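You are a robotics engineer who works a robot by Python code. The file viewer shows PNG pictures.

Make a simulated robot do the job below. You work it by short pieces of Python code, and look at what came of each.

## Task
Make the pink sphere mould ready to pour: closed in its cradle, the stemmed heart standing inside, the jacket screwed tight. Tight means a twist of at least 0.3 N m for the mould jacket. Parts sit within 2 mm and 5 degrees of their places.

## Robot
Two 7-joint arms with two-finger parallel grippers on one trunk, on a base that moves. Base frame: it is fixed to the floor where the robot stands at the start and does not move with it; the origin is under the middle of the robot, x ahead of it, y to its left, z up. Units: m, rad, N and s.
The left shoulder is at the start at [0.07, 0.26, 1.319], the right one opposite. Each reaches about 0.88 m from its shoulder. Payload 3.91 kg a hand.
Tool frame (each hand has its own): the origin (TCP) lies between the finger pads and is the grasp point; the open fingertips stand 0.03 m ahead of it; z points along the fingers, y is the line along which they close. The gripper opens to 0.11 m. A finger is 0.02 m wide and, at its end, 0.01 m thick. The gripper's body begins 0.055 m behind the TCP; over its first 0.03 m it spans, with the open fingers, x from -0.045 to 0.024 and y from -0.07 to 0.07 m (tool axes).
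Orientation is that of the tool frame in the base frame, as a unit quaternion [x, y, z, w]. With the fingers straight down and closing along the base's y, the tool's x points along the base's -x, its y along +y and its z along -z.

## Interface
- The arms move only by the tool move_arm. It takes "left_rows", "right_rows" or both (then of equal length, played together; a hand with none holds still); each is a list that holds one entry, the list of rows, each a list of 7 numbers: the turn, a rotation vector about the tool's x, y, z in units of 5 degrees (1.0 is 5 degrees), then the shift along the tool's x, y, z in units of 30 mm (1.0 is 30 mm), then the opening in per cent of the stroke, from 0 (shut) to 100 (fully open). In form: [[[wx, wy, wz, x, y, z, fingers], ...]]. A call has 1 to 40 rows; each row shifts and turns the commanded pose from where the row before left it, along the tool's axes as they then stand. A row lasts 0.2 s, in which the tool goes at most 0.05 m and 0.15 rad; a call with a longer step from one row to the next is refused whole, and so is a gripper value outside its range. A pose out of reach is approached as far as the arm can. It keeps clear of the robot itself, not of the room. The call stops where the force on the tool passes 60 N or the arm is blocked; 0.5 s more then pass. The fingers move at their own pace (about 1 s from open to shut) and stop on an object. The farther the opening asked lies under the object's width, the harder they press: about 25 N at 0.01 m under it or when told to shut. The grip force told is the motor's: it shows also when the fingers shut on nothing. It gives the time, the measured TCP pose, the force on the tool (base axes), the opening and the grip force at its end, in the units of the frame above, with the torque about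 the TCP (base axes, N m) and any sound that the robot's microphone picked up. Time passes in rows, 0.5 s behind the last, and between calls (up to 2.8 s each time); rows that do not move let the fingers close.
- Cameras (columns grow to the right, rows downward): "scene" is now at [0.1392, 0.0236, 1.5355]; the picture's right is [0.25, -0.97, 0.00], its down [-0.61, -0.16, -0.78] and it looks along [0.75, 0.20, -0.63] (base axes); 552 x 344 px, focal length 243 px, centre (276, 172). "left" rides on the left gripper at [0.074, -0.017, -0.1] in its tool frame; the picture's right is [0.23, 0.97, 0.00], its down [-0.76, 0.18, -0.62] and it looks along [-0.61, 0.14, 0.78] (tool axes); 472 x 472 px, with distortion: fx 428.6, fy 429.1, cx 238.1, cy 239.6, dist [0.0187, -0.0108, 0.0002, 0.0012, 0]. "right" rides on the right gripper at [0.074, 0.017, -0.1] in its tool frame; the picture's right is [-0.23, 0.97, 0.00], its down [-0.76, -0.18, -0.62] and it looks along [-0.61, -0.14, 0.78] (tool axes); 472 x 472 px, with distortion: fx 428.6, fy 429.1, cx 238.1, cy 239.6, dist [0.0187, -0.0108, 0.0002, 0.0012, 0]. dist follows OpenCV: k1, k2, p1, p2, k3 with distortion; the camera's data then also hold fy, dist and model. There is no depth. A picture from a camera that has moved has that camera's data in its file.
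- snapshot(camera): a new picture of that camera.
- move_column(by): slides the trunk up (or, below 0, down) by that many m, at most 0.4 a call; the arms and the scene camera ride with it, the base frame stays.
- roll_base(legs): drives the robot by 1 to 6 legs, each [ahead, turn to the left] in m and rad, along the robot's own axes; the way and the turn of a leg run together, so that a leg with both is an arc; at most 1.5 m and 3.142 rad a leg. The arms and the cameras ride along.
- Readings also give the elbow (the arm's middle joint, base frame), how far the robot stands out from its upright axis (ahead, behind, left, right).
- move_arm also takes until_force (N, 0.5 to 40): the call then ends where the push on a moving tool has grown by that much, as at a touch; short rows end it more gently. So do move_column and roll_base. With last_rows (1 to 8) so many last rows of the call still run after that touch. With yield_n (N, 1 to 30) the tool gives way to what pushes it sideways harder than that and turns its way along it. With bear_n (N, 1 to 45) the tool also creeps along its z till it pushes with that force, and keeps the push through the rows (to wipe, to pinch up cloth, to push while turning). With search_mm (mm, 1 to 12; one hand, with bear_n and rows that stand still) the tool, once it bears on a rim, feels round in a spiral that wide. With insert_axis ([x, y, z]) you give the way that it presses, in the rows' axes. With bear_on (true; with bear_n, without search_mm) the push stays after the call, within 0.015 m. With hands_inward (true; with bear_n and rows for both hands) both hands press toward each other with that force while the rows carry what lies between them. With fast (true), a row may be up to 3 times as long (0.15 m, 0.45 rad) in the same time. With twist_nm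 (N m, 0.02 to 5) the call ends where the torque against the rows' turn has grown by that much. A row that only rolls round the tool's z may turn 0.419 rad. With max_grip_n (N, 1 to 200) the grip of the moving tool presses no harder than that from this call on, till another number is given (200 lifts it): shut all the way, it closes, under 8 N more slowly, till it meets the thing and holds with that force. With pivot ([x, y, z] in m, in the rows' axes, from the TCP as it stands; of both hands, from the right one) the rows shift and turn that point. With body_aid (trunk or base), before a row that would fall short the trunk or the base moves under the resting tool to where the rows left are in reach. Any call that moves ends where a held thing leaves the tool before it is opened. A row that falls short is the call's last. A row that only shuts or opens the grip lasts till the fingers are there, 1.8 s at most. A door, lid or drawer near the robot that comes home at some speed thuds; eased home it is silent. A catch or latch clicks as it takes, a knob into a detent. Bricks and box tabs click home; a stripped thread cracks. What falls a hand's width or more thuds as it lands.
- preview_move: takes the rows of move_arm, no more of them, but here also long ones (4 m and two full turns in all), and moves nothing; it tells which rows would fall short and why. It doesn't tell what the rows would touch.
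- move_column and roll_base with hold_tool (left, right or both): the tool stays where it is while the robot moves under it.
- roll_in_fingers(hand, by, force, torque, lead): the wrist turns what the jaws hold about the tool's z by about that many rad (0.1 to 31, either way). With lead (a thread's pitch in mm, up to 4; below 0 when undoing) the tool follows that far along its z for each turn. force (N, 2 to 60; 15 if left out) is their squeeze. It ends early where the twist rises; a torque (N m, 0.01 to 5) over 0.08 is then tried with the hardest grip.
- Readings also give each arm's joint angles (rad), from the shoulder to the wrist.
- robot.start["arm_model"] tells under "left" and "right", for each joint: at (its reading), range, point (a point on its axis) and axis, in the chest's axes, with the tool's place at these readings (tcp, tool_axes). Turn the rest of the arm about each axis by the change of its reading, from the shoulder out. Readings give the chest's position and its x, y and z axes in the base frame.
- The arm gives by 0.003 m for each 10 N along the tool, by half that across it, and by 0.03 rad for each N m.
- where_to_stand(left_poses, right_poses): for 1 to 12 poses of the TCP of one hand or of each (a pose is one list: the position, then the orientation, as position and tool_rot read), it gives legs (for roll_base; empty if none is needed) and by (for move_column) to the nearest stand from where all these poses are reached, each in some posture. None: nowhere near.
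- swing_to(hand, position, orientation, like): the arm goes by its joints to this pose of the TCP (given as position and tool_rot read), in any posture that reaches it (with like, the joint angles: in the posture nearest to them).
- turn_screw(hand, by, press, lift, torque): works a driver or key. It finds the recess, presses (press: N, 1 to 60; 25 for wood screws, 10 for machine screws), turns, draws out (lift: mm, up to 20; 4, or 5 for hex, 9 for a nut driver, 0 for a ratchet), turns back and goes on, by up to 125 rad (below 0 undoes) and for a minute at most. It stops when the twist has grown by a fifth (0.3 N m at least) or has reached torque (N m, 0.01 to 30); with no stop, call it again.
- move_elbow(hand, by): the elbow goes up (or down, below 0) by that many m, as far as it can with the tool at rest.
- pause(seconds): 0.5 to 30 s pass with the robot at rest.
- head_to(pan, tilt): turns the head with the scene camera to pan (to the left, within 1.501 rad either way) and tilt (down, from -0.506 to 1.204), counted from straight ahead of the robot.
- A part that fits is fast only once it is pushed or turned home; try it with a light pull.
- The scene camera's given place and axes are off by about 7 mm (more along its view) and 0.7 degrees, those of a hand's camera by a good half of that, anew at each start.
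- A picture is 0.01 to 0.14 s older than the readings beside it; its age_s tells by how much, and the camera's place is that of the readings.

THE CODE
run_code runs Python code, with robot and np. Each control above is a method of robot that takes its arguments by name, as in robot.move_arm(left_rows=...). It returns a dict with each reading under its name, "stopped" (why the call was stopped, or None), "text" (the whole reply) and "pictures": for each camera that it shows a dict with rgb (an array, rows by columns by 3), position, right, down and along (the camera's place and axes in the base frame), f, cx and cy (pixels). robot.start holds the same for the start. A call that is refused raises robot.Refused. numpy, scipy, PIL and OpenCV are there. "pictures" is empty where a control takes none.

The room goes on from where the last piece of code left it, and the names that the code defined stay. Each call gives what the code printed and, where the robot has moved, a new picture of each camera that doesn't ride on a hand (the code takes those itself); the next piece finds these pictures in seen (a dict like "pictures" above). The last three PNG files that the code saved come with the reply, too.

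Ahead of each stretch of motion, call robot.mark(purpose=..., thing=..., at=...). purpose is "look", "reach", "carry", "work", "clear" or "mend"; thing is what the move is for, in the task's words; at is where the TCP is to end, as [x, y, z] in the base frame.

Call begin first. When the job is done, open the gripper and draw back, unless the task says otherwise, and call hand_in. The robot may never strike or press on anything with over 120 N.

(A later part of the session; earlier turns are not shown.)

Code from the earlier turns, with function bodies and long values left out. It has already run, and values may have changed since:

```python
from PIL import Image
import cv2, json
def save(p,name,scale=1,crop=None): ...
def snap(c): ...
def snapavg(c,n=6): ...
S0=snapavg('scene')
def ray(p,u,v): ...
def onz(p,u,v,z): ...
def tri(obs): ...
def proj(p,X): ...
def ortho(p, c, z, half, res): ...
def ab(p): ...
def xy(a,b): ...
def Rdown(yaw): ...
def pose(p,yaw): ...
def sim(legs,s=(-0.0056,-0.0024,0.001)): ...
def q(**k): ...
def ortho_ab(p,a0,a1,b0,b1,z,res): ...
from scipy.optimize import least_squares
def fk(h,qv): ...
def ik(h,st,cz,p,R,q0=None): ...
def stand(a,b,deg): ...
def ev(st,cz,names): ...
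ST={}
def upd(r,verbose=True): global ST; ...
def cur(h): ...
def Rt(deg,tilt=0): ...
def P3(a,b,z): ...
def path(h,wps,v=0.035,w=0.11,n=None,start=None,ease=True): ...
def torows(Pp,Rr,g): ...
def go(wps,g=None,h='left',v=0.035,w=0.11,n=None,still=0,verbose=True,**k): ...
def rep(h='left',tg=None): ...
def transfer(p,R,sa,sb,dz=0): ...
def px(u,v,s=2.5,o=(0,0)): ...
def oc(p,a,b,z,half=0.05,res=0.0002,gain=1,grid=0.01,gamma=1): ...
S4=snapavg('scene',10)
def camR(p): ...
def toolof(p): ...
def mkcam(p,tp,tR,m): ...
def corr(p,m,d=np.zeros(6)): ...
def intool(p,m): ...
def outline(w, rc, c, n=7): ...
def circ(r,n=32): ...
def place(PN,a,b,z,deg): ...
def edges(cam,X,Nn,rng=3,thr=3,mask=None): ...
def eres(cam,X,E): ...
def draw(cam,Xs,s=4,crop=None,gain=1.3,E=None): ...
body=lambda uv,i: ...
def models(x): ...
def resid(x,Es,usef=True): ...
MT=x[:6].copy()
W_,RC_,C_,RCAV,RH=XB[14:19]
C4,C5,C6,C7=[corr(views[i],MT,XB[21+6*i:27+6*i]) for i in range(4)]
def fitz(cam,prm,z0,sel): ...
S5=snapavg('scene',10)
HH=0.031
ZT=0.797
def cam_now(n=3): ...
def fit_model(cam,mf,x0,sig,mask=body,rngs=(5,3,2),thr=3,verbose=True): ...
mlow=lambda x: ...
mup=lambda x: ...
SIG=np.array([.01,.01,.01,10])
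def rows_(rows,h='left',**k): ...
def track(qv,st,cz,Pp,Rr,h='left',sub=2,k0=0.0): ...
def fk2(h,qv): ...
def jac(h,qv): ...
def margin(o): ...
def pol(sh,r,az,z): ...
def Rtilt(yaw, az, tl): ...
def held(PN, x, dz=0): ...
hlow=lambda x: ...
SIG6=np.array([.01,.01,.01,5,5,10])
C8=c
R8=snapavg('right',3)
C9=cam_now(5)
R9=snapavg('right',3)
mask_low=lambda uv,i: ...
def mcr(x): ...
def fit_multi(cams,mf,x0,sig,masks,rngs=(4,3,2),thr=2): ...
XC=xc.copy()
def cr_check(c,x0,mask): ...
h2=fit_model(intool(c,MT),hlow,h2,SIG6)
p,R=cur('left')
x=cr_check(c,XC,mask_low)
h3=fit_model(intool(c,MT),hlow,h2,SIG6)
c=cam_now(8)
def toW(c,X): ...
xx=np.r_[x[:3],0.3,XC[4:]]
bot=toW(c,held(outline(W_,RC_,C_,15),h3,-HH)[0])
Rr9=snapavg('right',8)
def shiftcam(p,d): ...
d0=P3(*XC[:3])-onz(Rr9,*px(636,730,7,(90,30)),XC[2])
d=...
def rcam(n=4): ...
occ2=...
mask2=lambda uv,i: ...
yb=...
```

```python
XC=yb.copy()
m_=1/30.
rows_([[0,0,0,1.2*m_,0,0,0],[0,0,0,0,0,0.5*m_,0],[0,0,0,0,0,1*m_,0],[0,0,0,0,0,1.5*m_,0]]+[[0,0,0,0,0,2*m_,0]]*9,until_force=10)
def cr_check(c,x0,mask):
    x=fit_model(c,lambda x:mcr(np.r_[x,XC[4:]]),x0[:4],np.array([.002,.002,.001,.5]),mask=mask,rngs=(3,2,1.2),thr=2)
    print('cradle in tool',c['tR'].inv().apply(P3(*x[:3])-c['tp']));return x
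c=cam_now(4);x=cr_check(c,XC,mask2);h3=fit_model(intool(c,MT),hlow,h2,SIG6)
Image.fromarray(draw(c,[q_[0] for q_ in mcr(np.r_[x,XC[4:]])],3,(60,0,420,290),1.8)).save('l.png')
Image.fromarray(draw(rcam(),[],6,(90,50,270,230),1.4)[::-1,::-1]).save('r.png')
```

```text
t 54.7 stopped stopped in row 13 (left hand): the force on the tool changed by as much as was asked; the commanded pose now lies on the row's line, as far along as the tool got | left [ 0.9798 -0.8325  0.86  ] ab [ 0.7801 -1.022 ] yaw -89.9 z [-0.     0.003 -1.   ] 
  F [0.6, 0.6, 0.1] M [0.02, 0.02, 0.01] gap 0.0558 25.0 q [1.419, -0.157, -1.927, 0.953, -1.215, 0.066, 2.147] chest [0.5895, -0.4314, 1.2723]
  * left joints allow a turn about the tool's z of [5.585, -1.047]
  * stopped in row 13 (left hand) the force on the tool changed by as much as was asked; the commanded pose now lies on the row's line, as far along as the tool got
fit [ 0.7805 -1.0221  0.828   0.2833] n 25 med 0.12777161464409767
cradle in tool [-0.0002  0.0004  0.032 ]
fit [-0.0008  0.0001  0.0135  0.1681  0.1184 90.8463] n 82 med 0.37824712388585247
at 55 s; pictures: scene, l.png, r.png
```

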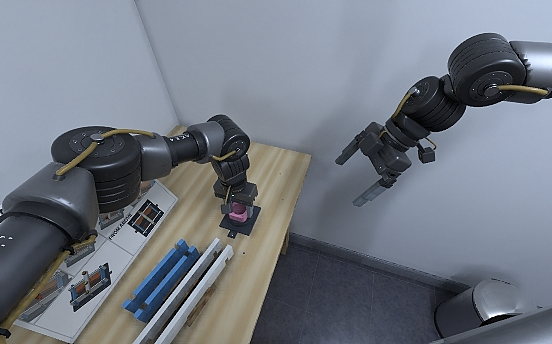

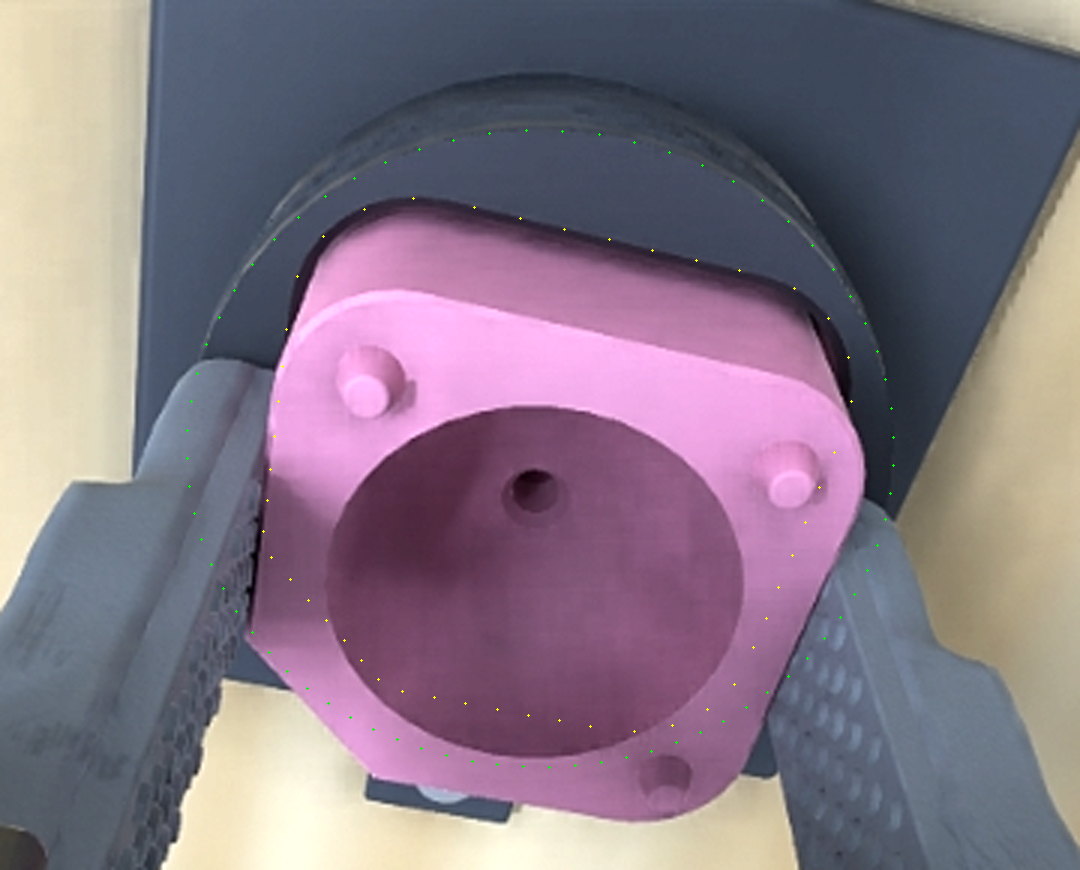

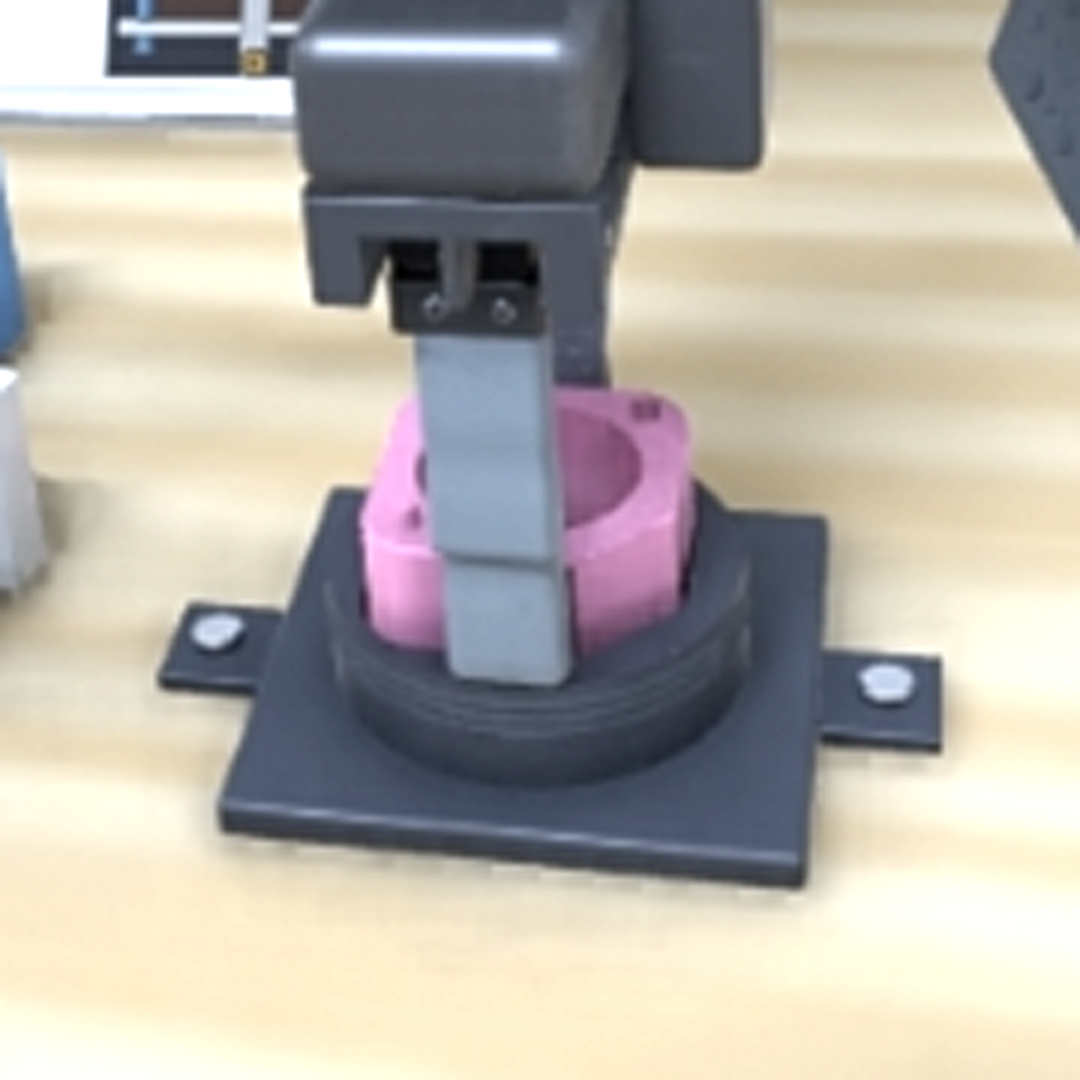

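```python
# pocket floor from the inner corner seen in C9
top=onz(C9,*px(161,873,5),XC[2]-0.0012);o,dd=ray(C9,*px(228,785,5))
s_=((top-o)[:2]@dd[:2])/(dd[:2]@dd[:2]);print('floor z',(o+s_*dd)[2],'depth',XC[2]-(o+s_*dd)[2])
robot.mark(purpose="clear",thing="lower half of the pink sphere mould",at=list(map(float,cur('left')[0]+[0,0,0.008])))
rows_([[0,0,0,0,0,0,60],[0,0,0,0,0,-4*m_,62],[0,0,0,0,0,-3*m_,64]])
c=cam_now(4);x=cr_check(c,XC,mask2);xl=fit_model(c,mlow,[x[0],x[1],0.8425,0.3],SIG,rngs=(6,4,3,2));print('stands out',xl[2]-x[2])
Image.fromarray(draw(c,[q_[0] for q_ in mcr(np.r_[x,XC[4:]])+mlow(xl)],3,(60,0,420,290),1.8)).save('l.png')
Image.fromarray(draw(rcam(),[],6,(90,50,270,230),1.4)[::-1,::-1]).save('r.png')
```

```text
floor z 0.8092921822265491 depth 0.018008132144713196
t 56.1 stopped None | left [ 0.9814 -0.8314  0.8662] ab [ 0.7819 -1.0212] yaw -89.9 z [ 0.  0. -1.] 
  F [0.3, -0.2, -0.3] M [0.06, -0.01, 0.02] gap 0.0709 0.0 q [1.429, -0.152, -1.916, 0.972, -1.225, 0.063, 2.157] chest [0.5896, -0.4317, 1.2725]
  * left joints allow a turn about the tool's z of [5.585, -1.047]
fit [ 0.7818 -1.0241  0.8181  0.2009] n 18 med 0.1380584554170327
cradle in tool [-0.0029 -0.0001  0.0481]
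fit [ 0.7828 -1.022   0.8413  0.341 ] n 80 med 0.37435252571308214
stands out 0.023188283943754162
at 56 s; pictures: scene, l.png, r.png
```

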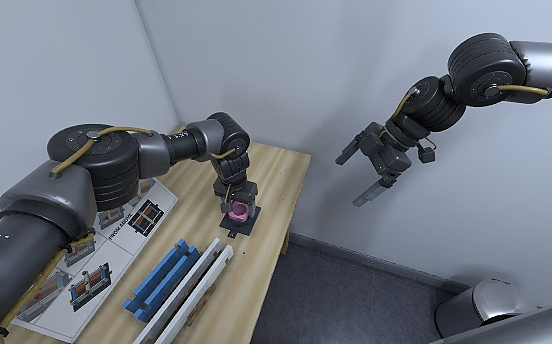

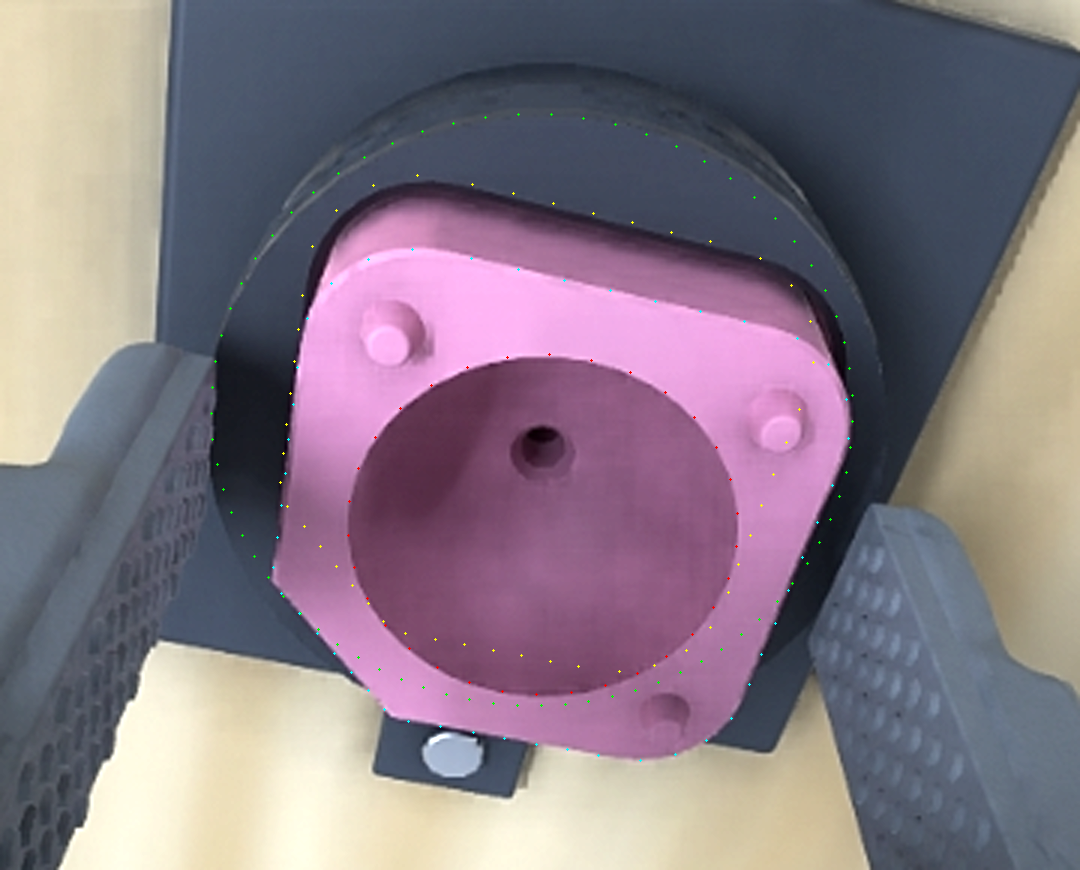

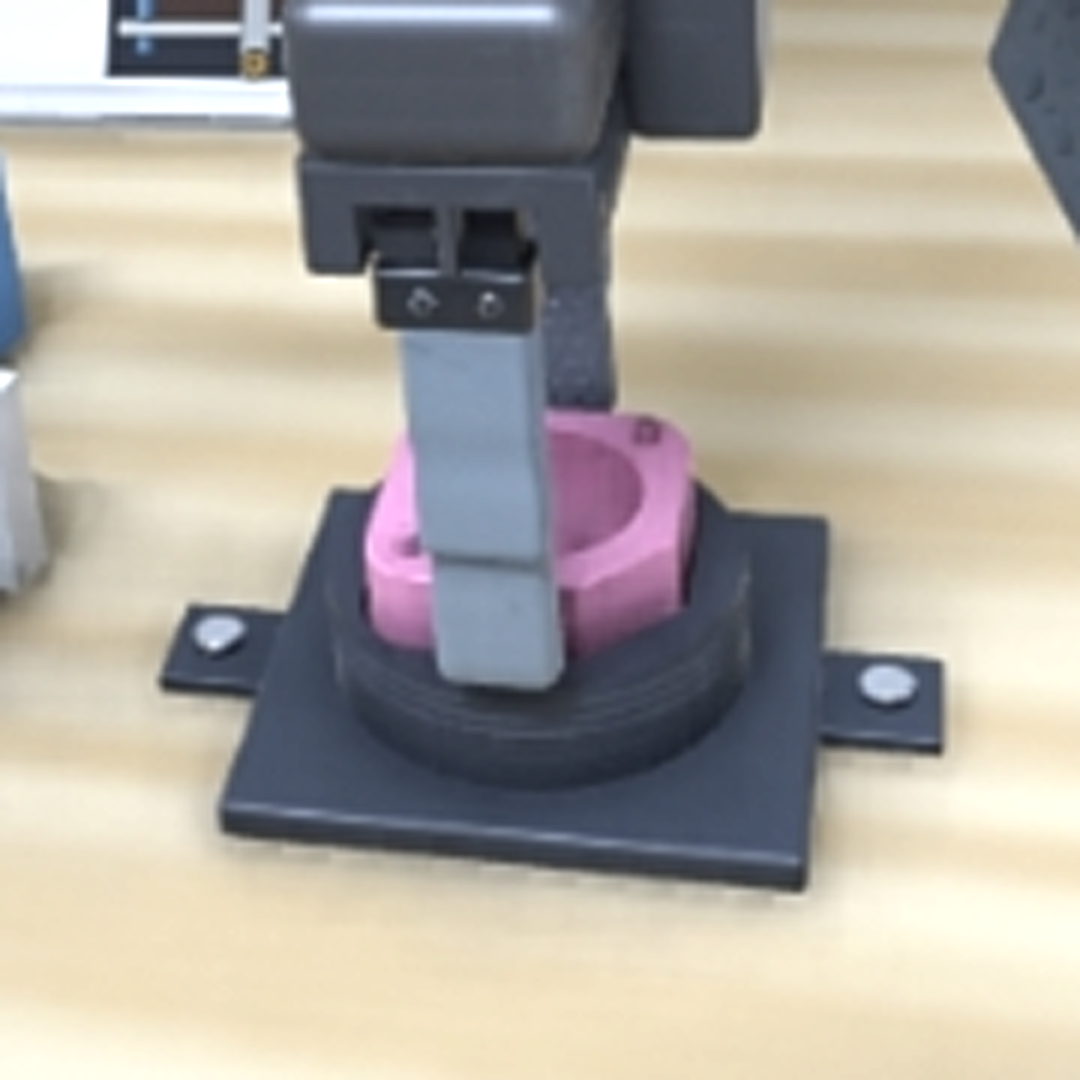

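```python
XL=xl.copy();CL=c
for cc,u,v in [(C4,300,683),(C4,600,705),(C4,950,733),(C5,400,690),(C6,1110,280)]: print('back edge',ab(onz(cc,*px(u,v),ZT)))
# card corners
S7=snapavg('scene',4);save(S7,'s.png',5,(0,120,320,344))
for nm,o in {'TL':[(S0,*px(1270,350,3)),(S4,*px(1119,317,3)),(S5,379,88)],'TR':[(S4,477,97),(S5,487,81),(S0,*px(1568,356,3))],'BL':[(S4,*px(1113,551,3)),(R8,*px(758,372,2))],'BR':[(S4,468,173),(R8,*px(322,354,2))]}.items():
    X,e=tri(o);print(nm,ab(X),X[2].round(3),np.round(e,4))
Image.fromarray(np.hstack([draw(C4,[],9,(210,135,305,230),1.5),draw(C6,[],9,(235,255,330,350),1.5)])).save('h.png')
Image.fromarray(np.hstack([oc(C4,1.135,-0.10,z,0.04,0.0002,1.5) for z in (0.812,0.83,0.845)]+[oc(C6,1.135,-0.10,0.812,0.04,0.0002,1.5)])).save('o.png')
```

```text
back edge [ 1.2471 -0.2202]
back edge [ 1.2475 -0.1011]
back edge [1.2491 0.0419]
back edge [1.2483 0.1139]
back edge [1.2499 0.0543]
TL [ 1.1668 -0.6184] 1.049 [0.0022 0.0025 0.0037]
TR [ 1.1592 -1.0421] 1.051 [0.0006 0.0012 0.0012]
BL [ 0.9941 -0.6038] 0.806 [0.0033 0.0033]
BR [ 0.9816 -1.0174] 0.813 [0.0035 0.0035]
at 56 s; pictures: s.png, h.png, o.png
```

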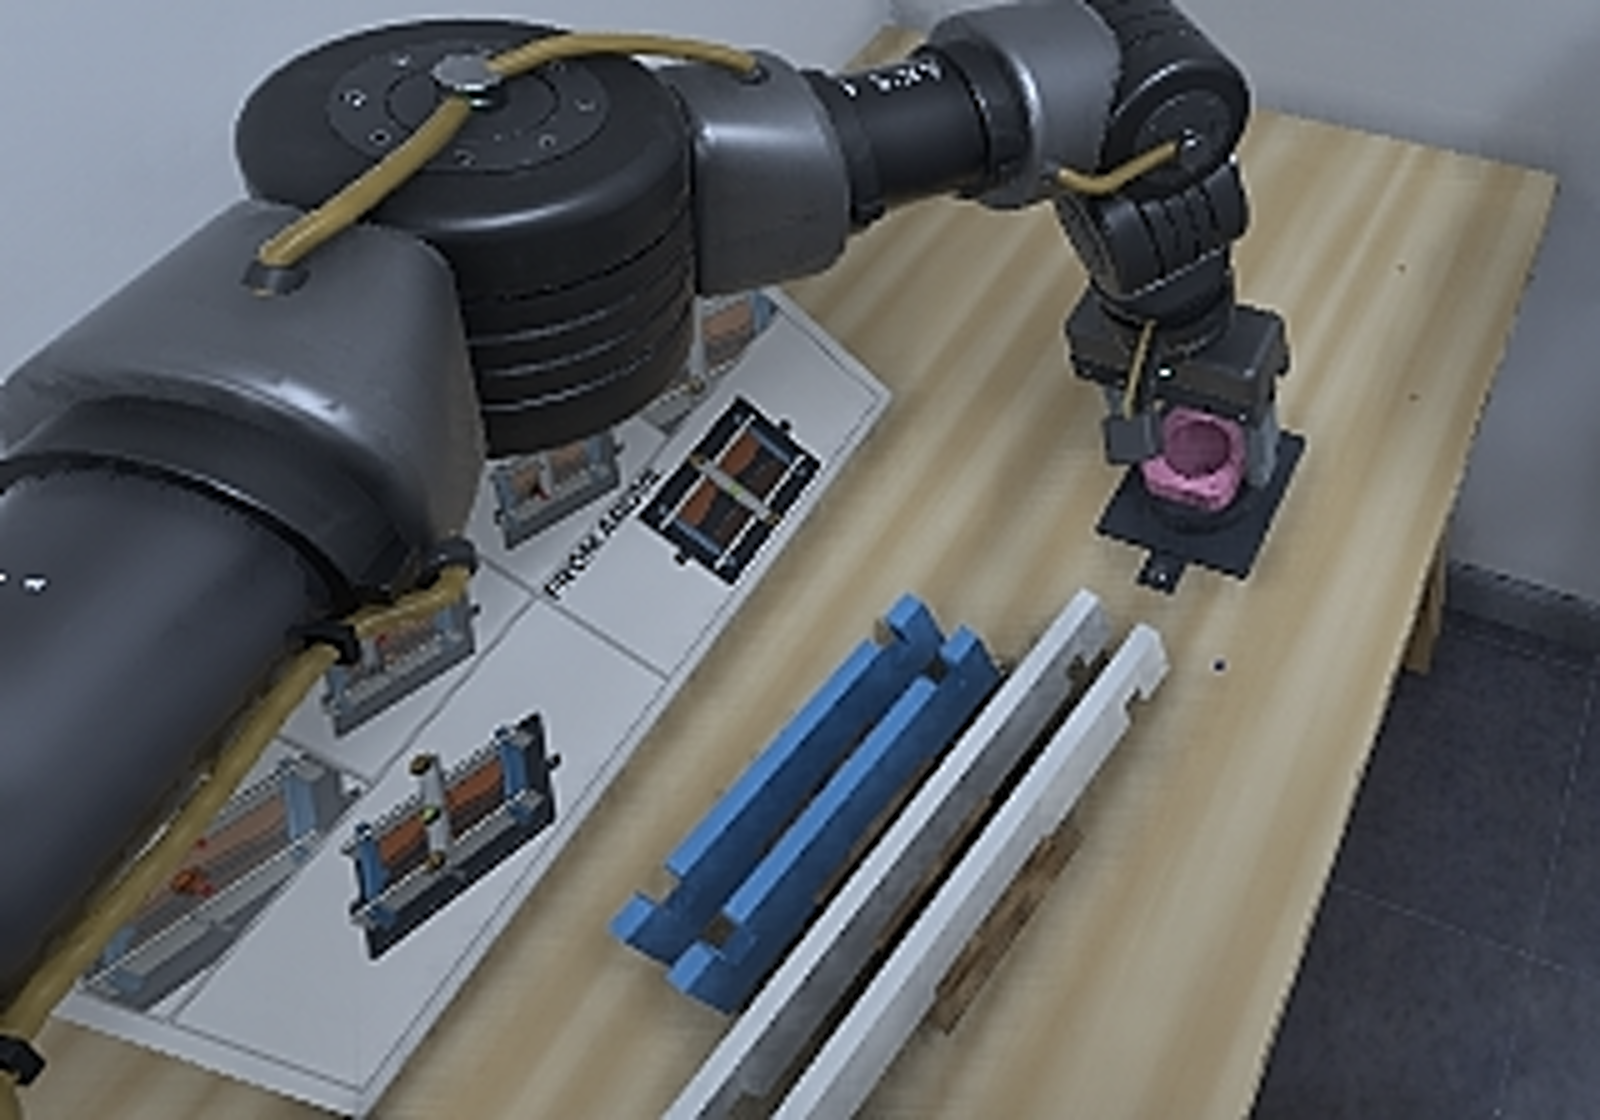

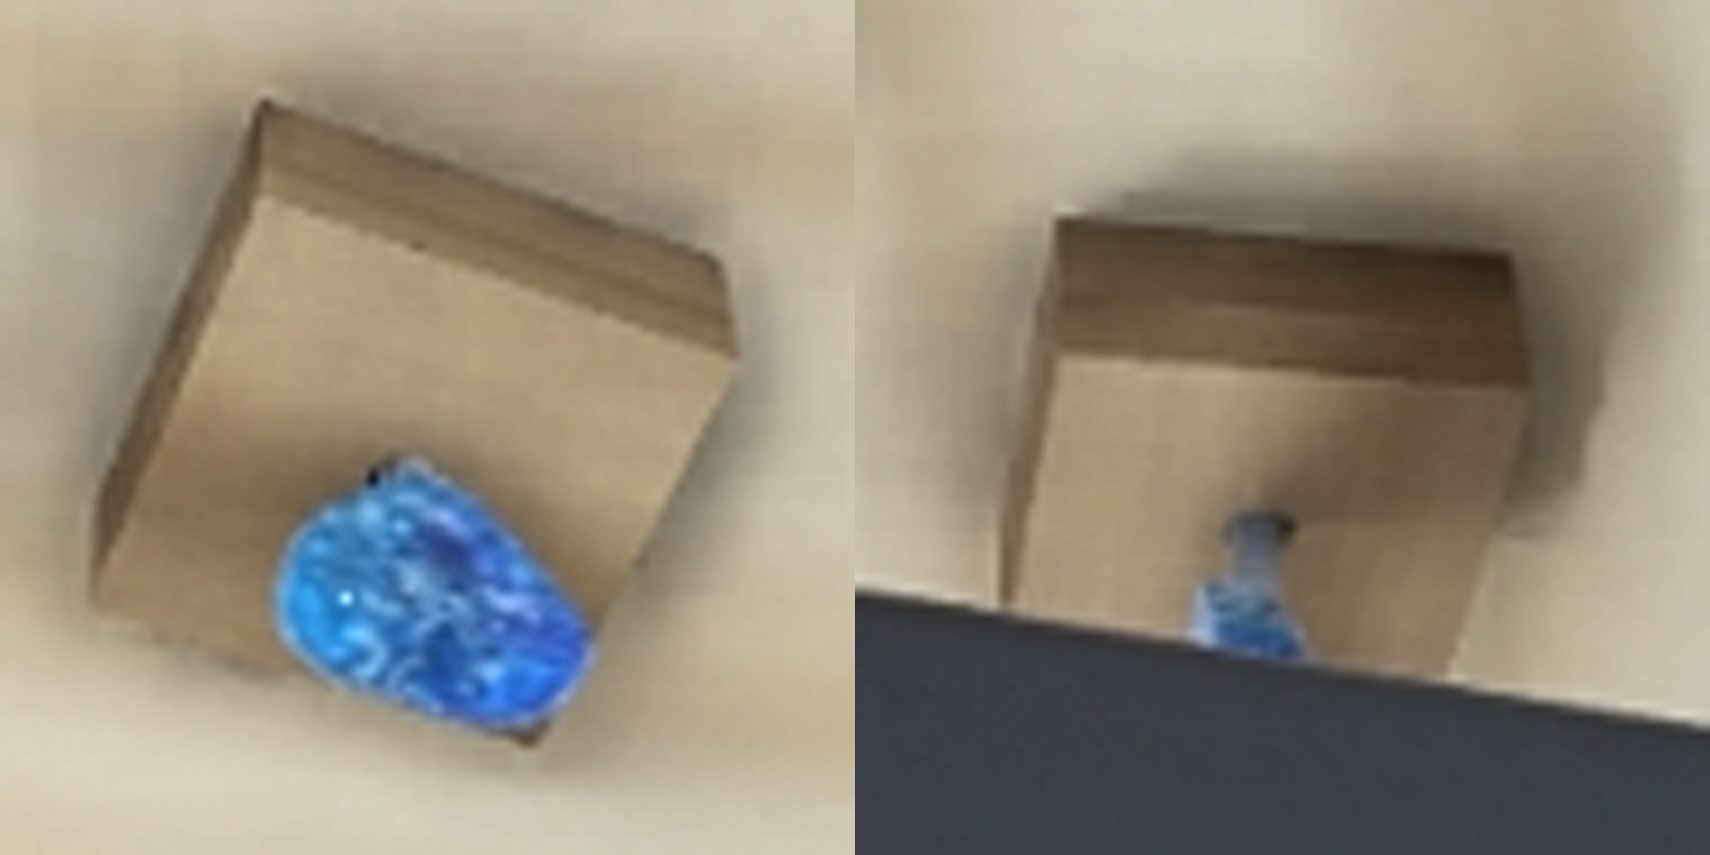

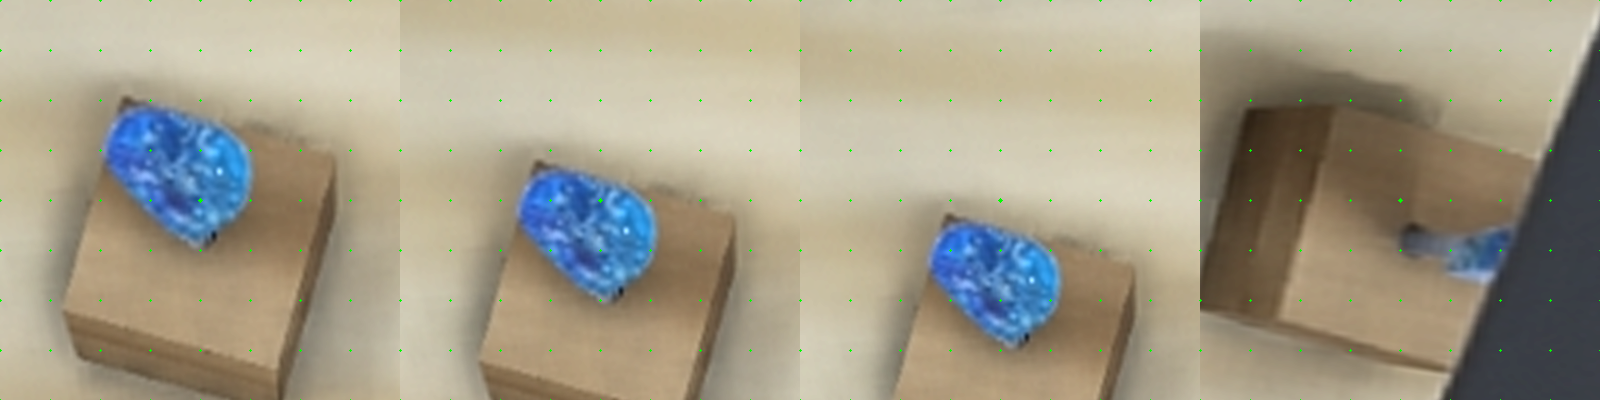

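```python
now=np.array(ST['robot x, y, heading']);p,R=cur('left');cz=ST['chest position'][2]
def via(z,y0,y1): 
    pts=[(0.83,-0.90),(0.95,-0.66),(1.02,-0.46),(1.06,-0.28)]
    return [(P3(a,b,z),Rt(y0+(y1-y0)*f)) for (a,b),f in zip(pts,(0.12,0.4,0.6,0.8))]
for dz in (0,0.03,0.05,0.07):
    z=0.955
    lw=[(np.r_[p[:2],0.925],R)]+via(z,-90,-106)+[(P3(1.125,-0.09,0.93),Rt(-106)),(P3(1.127,-0.10,0.866),Rt(-106))]
    PR=path('left',lw,v=0.04,start=(p+[0,0,dz],R));o=track(ST['left_joint angles'],now,cz+dz,*PR)
    lw2=lw[-2::-1]+[(np.r_[p[:2],0.866],R)]
    PR=path('left',lw2,v=0.04,start=lw[-1]);o2=track(o[-1,:7],now,cz+dz,*PR)
    for oo in (o,o2):
        print(dz,len(oo),margin(oo).round(2),oo[:,7].max().round(3),np.abs(np.diff(oo[:,:7],axis=0)).max(0).round(2),oo[-1,:7].round(2))
lw=[(np.r_[p[:2],0.925],R)]+via(0.955,-90,-106)+[(P3(1.125,-0.09,0.93),Rt(-106))]
print(robot.preview_move(left_rows=[torows(*path('left',lw),30)])['text'])
```

```text
0 30 [1.27 0.26 0.43 0.02 0.06 1.8  0.49] 0.0 [0.09 0.15 0.14 0.24 0.07 0.06 0.21] [ 1.7   2.17 -2.13  1.22 -1.12  0.08 -0.18]
0 30 [1.34 0.24 0.52 0.02 0.05 1.79 0.49] 0.0 [0.09 0.15 0.13 0.24 0.07 0.06 0.21] [ 1.43 -0.16 -1.93  0.95 -1.22  0.08  2.15]
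0.03 29 [1.3  0.26 0.24 0.08 0.11 1.7  0.53] 0.0 [0.11 0.14 0.15 0.24 0.06 0.08 0.19] [ 1.67  2.1  -2.32  1.2  -0.92  0.18 -0.1 ]
0.03 30 [1.38 0.21 0.34 0.08 0.13 1.7  0.53] 0.0 [0.11 0.14 0.15 0.25 0.06 0.09 0.19] [ 1.38 -0.19 -1.97  0.86 -1.17  0.08  2.1 ]
0.05 28 [1.3  0.26 0.1  0.13 0.15 1.64 0.56] 0.0 [0.13 0.14 0.17 0.26 0.06 0.1  0.18] [ 1.67  2.05 -2.47  1.18 -0.79  0.24 -0.03]
0.05 30 [1.4  0.19 0.21 0.13 0.16 1.64 0.56] 0.0 [0.13 0.14 0.17 0.26 0.06 0.1  0.18] [ 1.34 -0.21 -1.99  0.79 -1.15  0.09  2.07]
0.07 28 [1.26 0.24 0.   0.17 0.18 1.6  0.59] 0.025 [0.15 0.15 0.2  0.28 0.06 0.12 0.18] [ 1.71  2.01 -2.57  1.15 -0.68  0.28  0.02]
0.07 30 [1.37 0.16 0.08 0.17 0.21 1.6  0.58] 0.0 [0.16 0.14 0.19 0.26 0.06 0.11 0.17] [ 1.3  -0.24 -2.05  0.72 -1.1   0.12  2.05]
every row is in reach
at 56 s; pictures: scene
```

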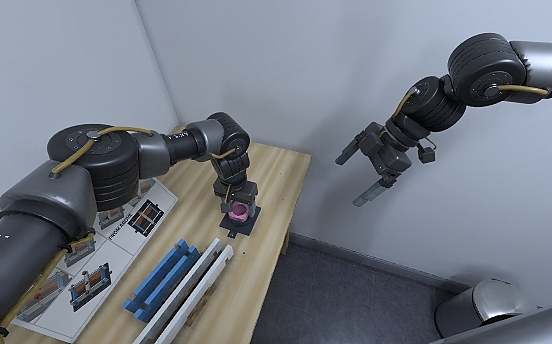

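```python
def via(z,y0,y1): 
    pts=[(0.84,-0.90),(0.965,-0.67),(1.04,-0.46),(1.075,-0.28)]
    return [(P3(a,b,z),Rt(y0+(y1-y0)*f)) for (a,b),f in zip(pts,(0.12,0.4,0.6,0.8))]
lw=[(np.r_[p[:2],0.92],R)]+via(0.958,-90,-106)+[(P3(1.115,-0.14,0.955),Rt(-105)),(P3(1.127,-0.10,0.92),Rt(-106))]
rows=torows(*path('left',lw,v=0.036),64)
for i,r_ in enumerate(rows): r_[6]=float(np.interp(i,[4,14],[64,30]))
t=robot.preview_move(left_rows=[rows])['text'];print(len(rows),t)
if t.startswith('every'):
    robot.mark(purpose="reach",thing="stemmed heart",at=list(map(float,P3(1.127,-0.10,0.865))))
    rows_(rows)
C10=cam_now(5);save(C10,'l.png',2.5)
Image.fromarray(draw(rcam(),[],6,(90,50,270,230),1.4)[::-1,::-1]).save('r.png')
```

```text
31 every row is in reach
t 62.9 stopped None | left [1.1205 0.1409 0.9211] ab [ 1.1248 -0.1008] yaw -106.0 z [-0.    -0.003 -1.   ] 
  F [-0.5, -0.2, 0.8] M [0.0, 0.03, 0.03] gap 0.0335 0.1 q [1.326, 2.159, -1.998, 1.372, -0.97, 0.253, -0.023] chest [0.5899, -0.4326, 1.2731]
  * left joints allow a turn about the tool's z of [3.84, -3.142]
at 63 s; pictures: scene, l.png, r.png
```

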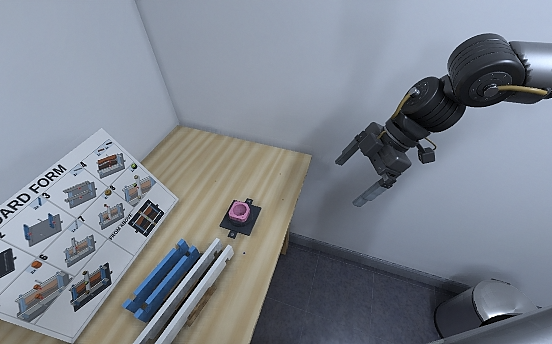

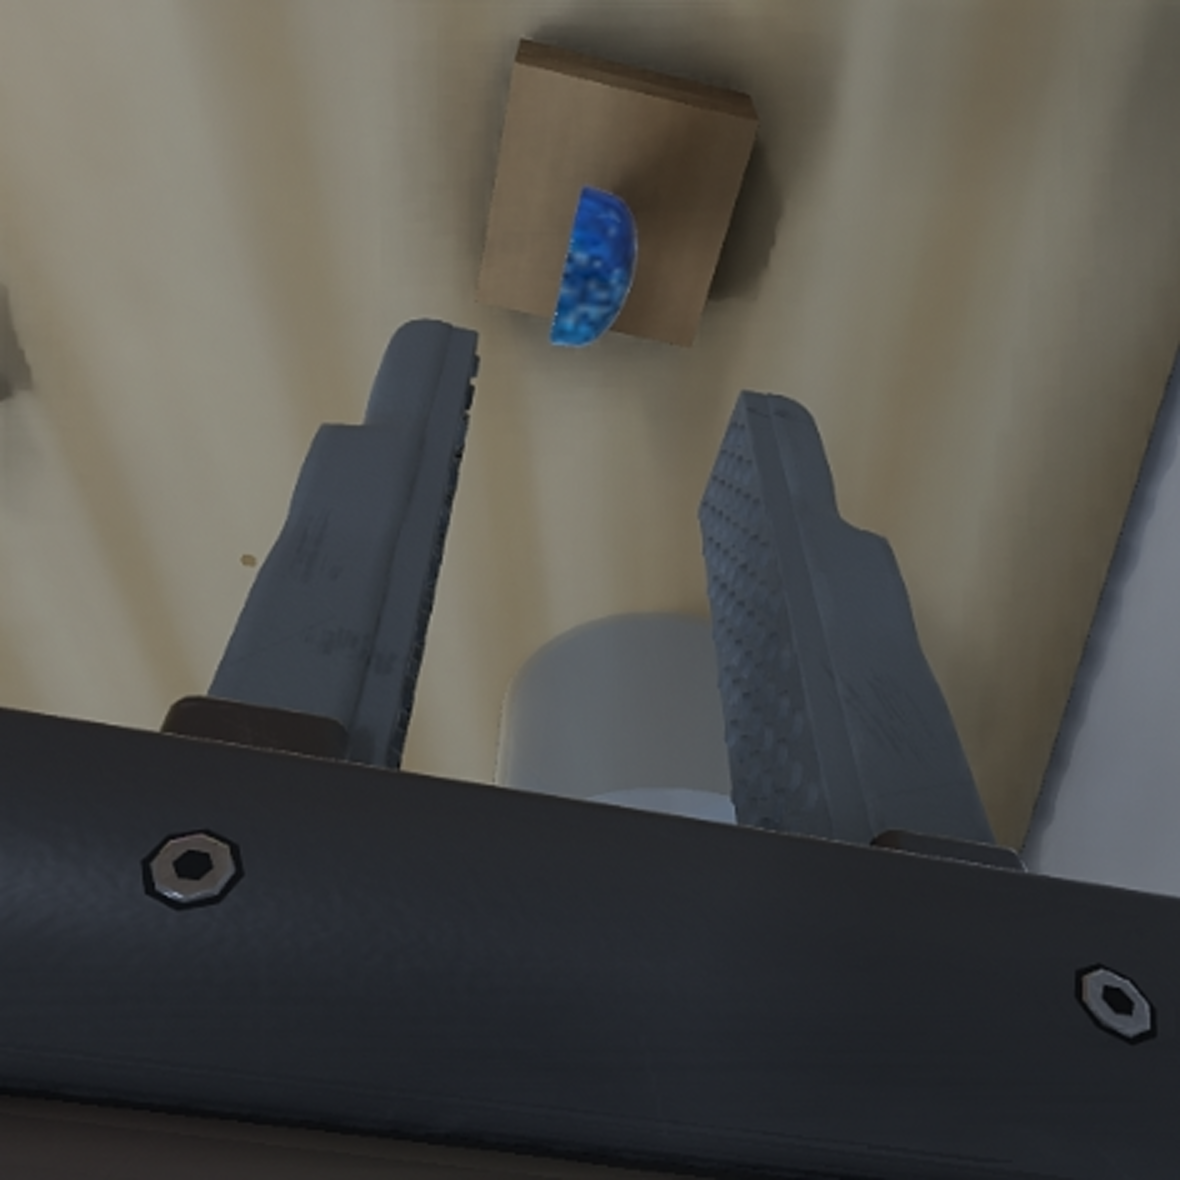

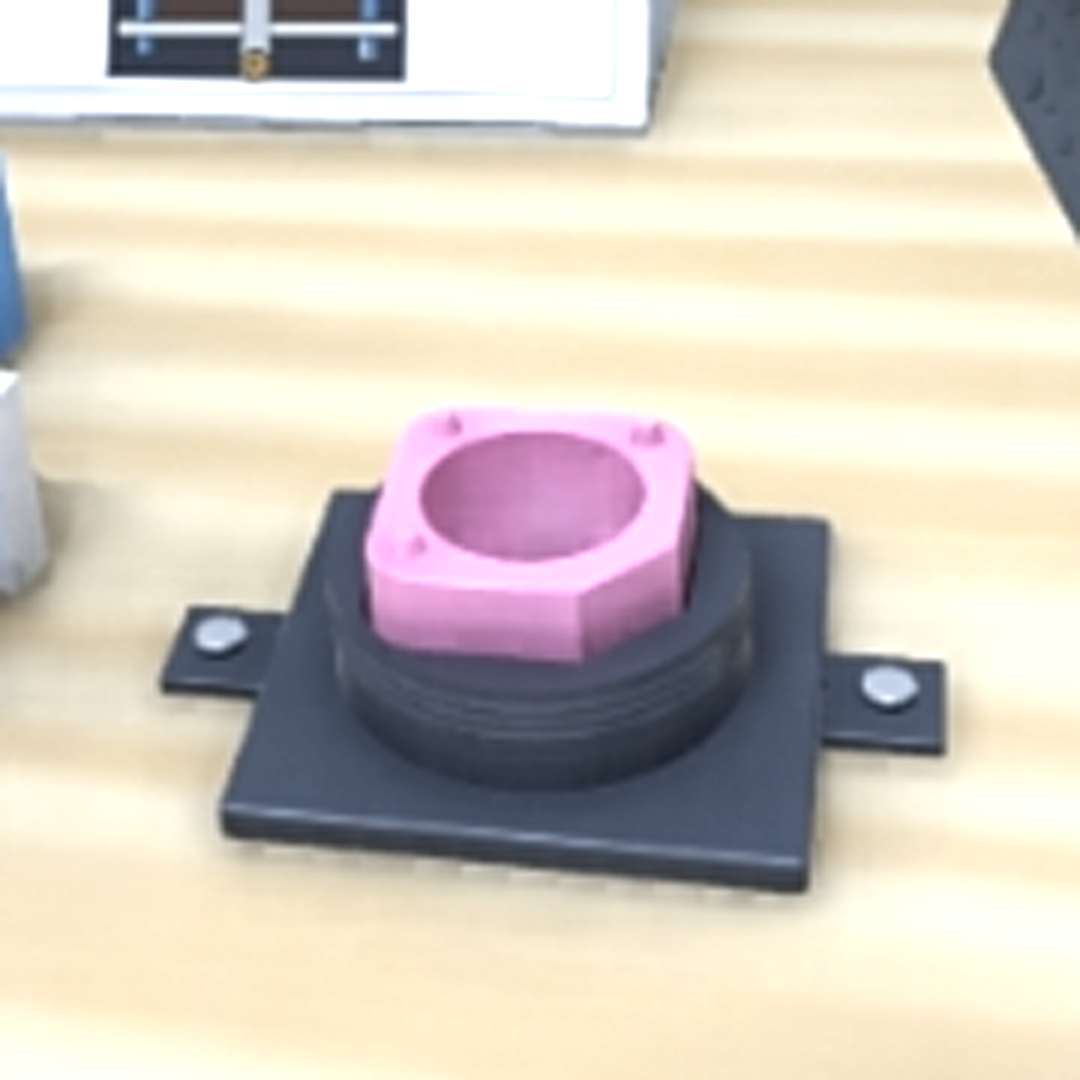

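```python
def sq(w,n=8):
    s=((np.arange(n)+.5)/n*2-1)*w*.92;P=[];N=[]
    for nn in [(1,0),(0,1),(-1,0),(0,-1)]:
        for t in s: P.append(np.array(nn)*w+t*np.array([-nn[1],nn[0]]));N.append(nn)
    return np.array(P),np.array(N,float)
def corners(x,z): return place((np.array([[-1,1],[1,1],[1,-1],[-1,-1]])*x[4],np.zeros((4,2))),x[0],x[1],z,x[3])[0]
# corners: 0 (-a,+b) 1 (+a,+b) 2 (+a,-b) 3 (-a,-b)
OB={'C10':(C10,[(0,1,px(516,60)),(1,1,px(758,120)),(2,1,px(692,347)),(3,1,px(476,302)),(0,0,px(521,38)),(1,0,px(750,95))]),
'C4':(C4,[(3,1,px(260,192,9,(210,135))),(0,1,px(740,357,9,(210,135))),(1,1,px(533,750,9,(210,135))),(2,1,px(88,607,9,(210,135))),(3,0,px(265,97,9,(210,135))),(0,0,px(718,256,9,(210,135))),(2,0,px(97,505,9,(210,135)))]),
'C6':(C6,[(0,1,px(1057-855,350,9,(235,255))),(1,1,px(1531-855,386,9,(235,255))),(0,0,px(1057-855,215,9,(235,255))),(1,0,px(1509-855,256,9,(235,255)))])}
BL={}
for k,(cc,ob) in OB.items():
    s=least_squares(lambda x:np.concatenate([proj(cc,corners(x,x[2] if tp else ZT)[i])-uv for i,tp,uv in ob]),[1.127,-0.1,0.814,-16,0.021],x_scale=[1,1,1,1000,1])
    BL[k]=s.x;print(k,s.x,np.abs(s.fun).max())
def vplane(cam,org,u,half=(0.02,0.025),res=0.00008,gain=1.6):
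    U=np.arange(-half[0],half[0],res);Z=np.arange(2*half[1],0,-res)
    X=org+U[None,:,None]*u+Z[:,None,None]*np.array([0,0,1.])
    uv=proj(cam,X).astype(np.float32);im=np.clip(cv2.remap(cam['rgb'],uv[...,0],uv[...,1],cv2.INTER_CUBIC)*float(gain),0,255).astype(np.uint8)
    for a in np.arange(-0.1,0.1,0.005):
        for z in np.arange(0,0.15,0.005): cv2.circle(im,(int((a+half[0])/res),int((2*half[1]-z)/res)),2 if abs(a)<1e-6 else 1,(0,255,0),-1)
    return im
def dirv(deg): return np.r_[xy(np.cos(np.radians(deg)),np.sin(np.radians(deg))),0]
b4,b6,b10=BL['C4'],BL['C6'],BL['C10']
ims=[vplane(C4,P3(*b4[:3])-0.005*dirv(b4[3]),dirv(b4[3]-90)),vplane(C4,P3(*b4[:3]),dirv(b4[3]-90)),vplane(C6,P3(*b6[:3]),dirv(b6[3]))]
Image.fromarray(np.hstack(ims)).save('v.png')
Image.fromarray(np.hstack([oc(C10,*b10[:2],z,0.025,0.0001,2,0.005) for z in (0.830,0.835,0.84)])).save('o.png')
Image.fromarray(draw(C10,[P3(*b10[:3])+np.outer(np.arange(0,0.04,0.005),[0,0,1])],12,(195,55,285,150),2.2)).save('h.png')
```

```text
C10 [  1.1268  -0.1004   0.8143 -15.3906   0.0221] 0.800795938696865
C4 [  1.1268  -0.1      0.8147 -15.5421   0.0221] 0.4477981732370324
C6 [  1.1268  -0.0995   0.8144 -15.9322   0.022 ] 0.3135709592997955
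at 63 s; pictures: v.png, o.png, h.png
```

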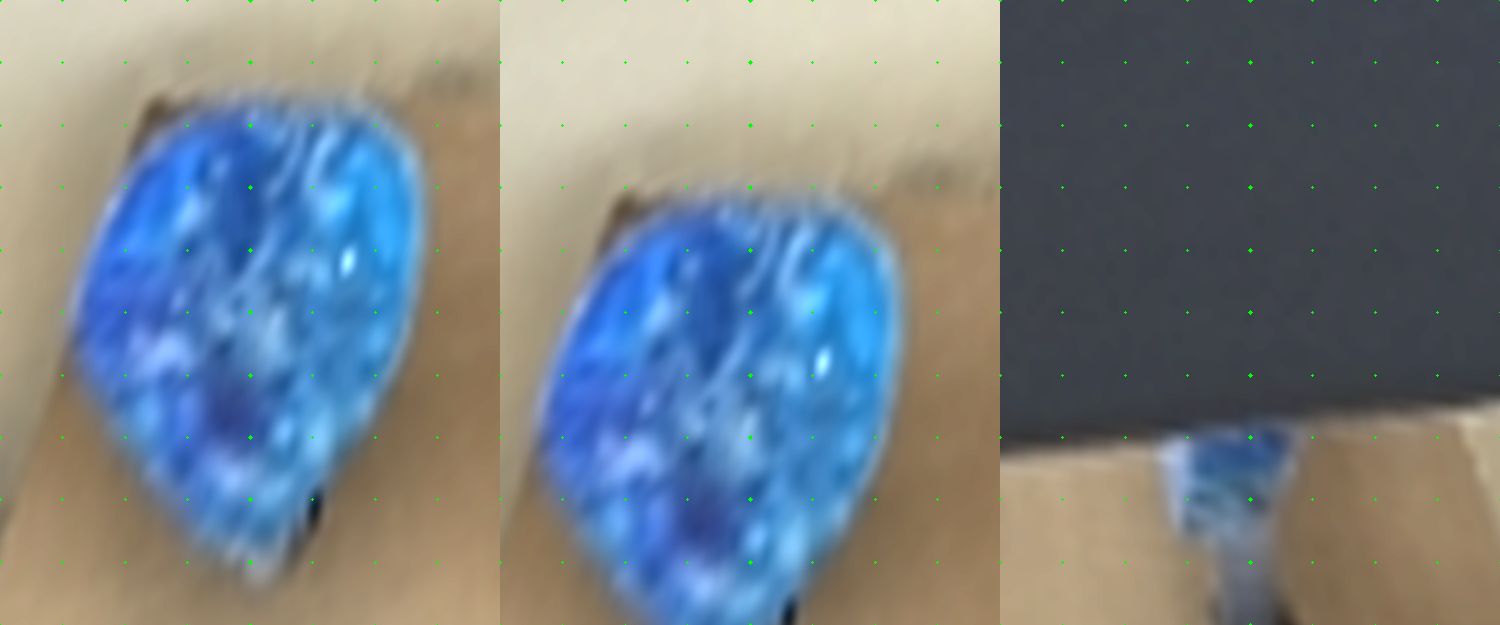

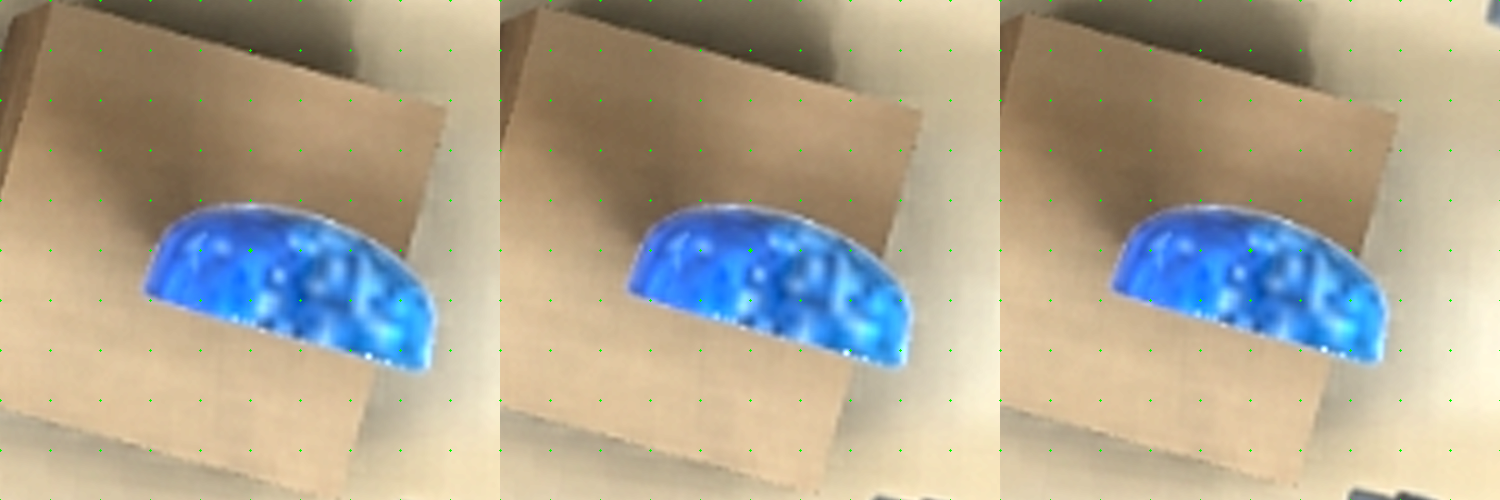

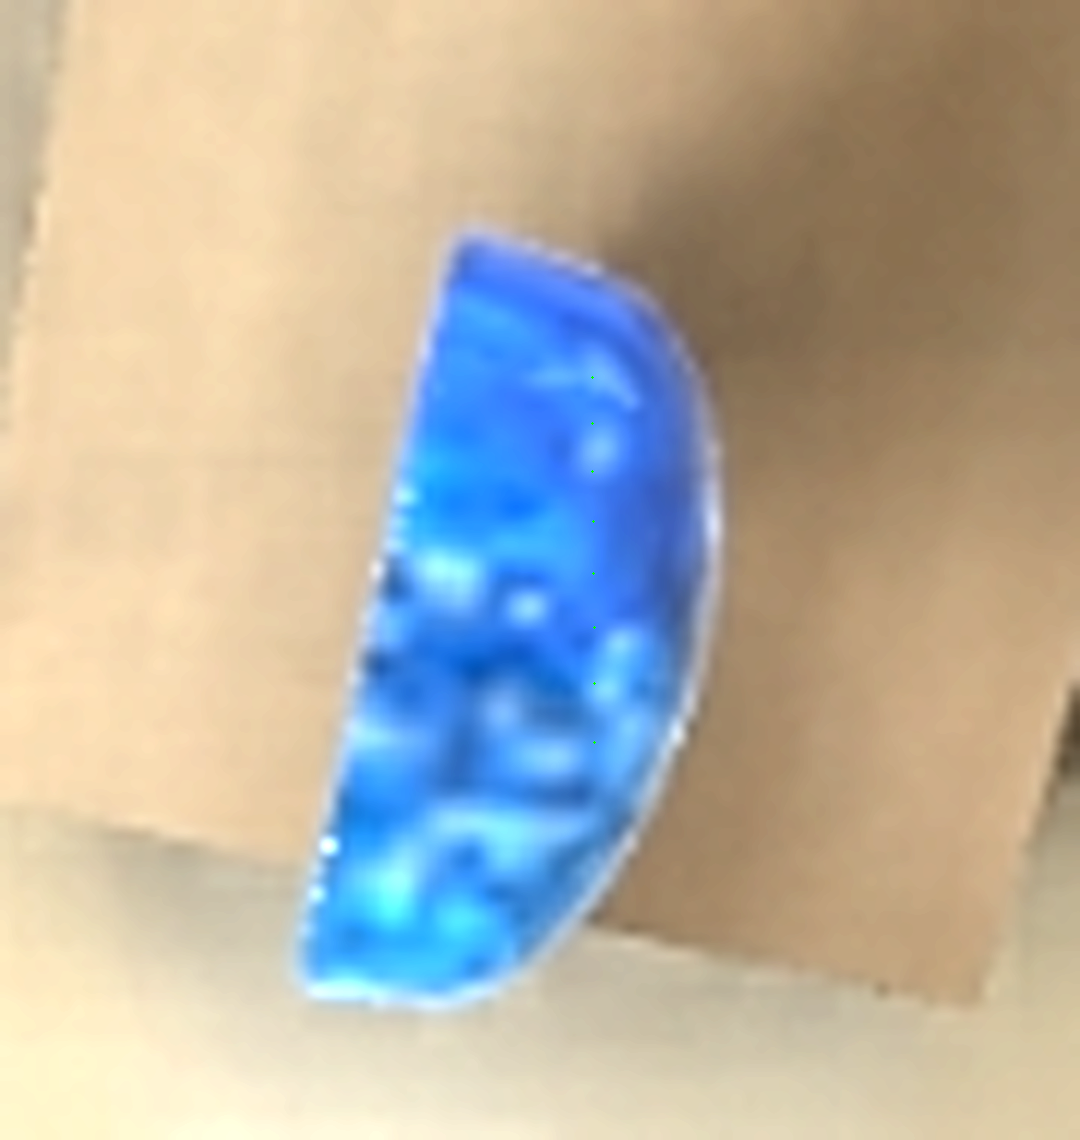

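```python
mblk=lambda x:[place(sq(0.02207),*x)]
xb=fit_model(C10,mblk,b10[:4],np.array([.003,.003,.0005,3]),rngs=(3,2))
Rg=Rt(xb[3]-90);pg=P3(xb[0],xb[1],0.861)
robot.mark(purpose="reach",thing="stemmed heart",at=list(map(float,pg)))
go([(pg+[0,0,0.03],Rg),(pg,Rg)],v=0.012,g=(30,22))
C11=c=cam_now(5)
fing22=np.array([(0,700),(240,690),(350,430),(395,425),(435,320),(520,332),(440,790),(700,830),(660,510),(705,375),(770,385),(860,520),(1000,870),(0,1180)],np.float32)/2.5
maskf=lambda uv,i: cv2.pointPolygonTest(fing22,(float(uv[0]),float(uv[1])),True)<-4
xb2=fit_model(c,mblk,xb,np.array([.003,.003,.001,3]),mask=maskf,rngs=(5,3,2))
print('hole in tool',c['tR'].inv().apply(P3(*xb2[:3])-c['tp']))
Image.fromarray(draw(c,[mblk(xb2)[0][0],P3(*xb2[:3])],5,(120,30,360,260),1.8)).save('l.png')
```

```text
fit [  1.1266  -0.1004   0.8147 -15.5383] n 34 med 0.08168619942902121
t 65.1 stopped None | left [1.1216 0.1417 0.8616] ab [ 1.1261 -0.1003] yaw -105.5 z [ 0.002  0.01  -1.   ] 
  F [-0.1, 0.0, -0.1] M [-0.02, -0.02, -0.02] gap 0.0234 0.1 q [1.489, 2.094, -2.25, 1.278, -0.85, 0.23, -0.016] chest [0.5902, -0.4322, 1.2731]
  err mm [-0.6 -0.   0.6] deg [ 0.56 -0.1   0.09]
  * left joints allow a turn about the tool's z of [3.665, -3.316]
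fit [  1.1267  -0.1015   0.8153 -15.1705] n 20 med 0.15185224290965377
hole in tool [-0.0014  0.0009  0.0462]
at 65 s; pictures: scene, l.png
```

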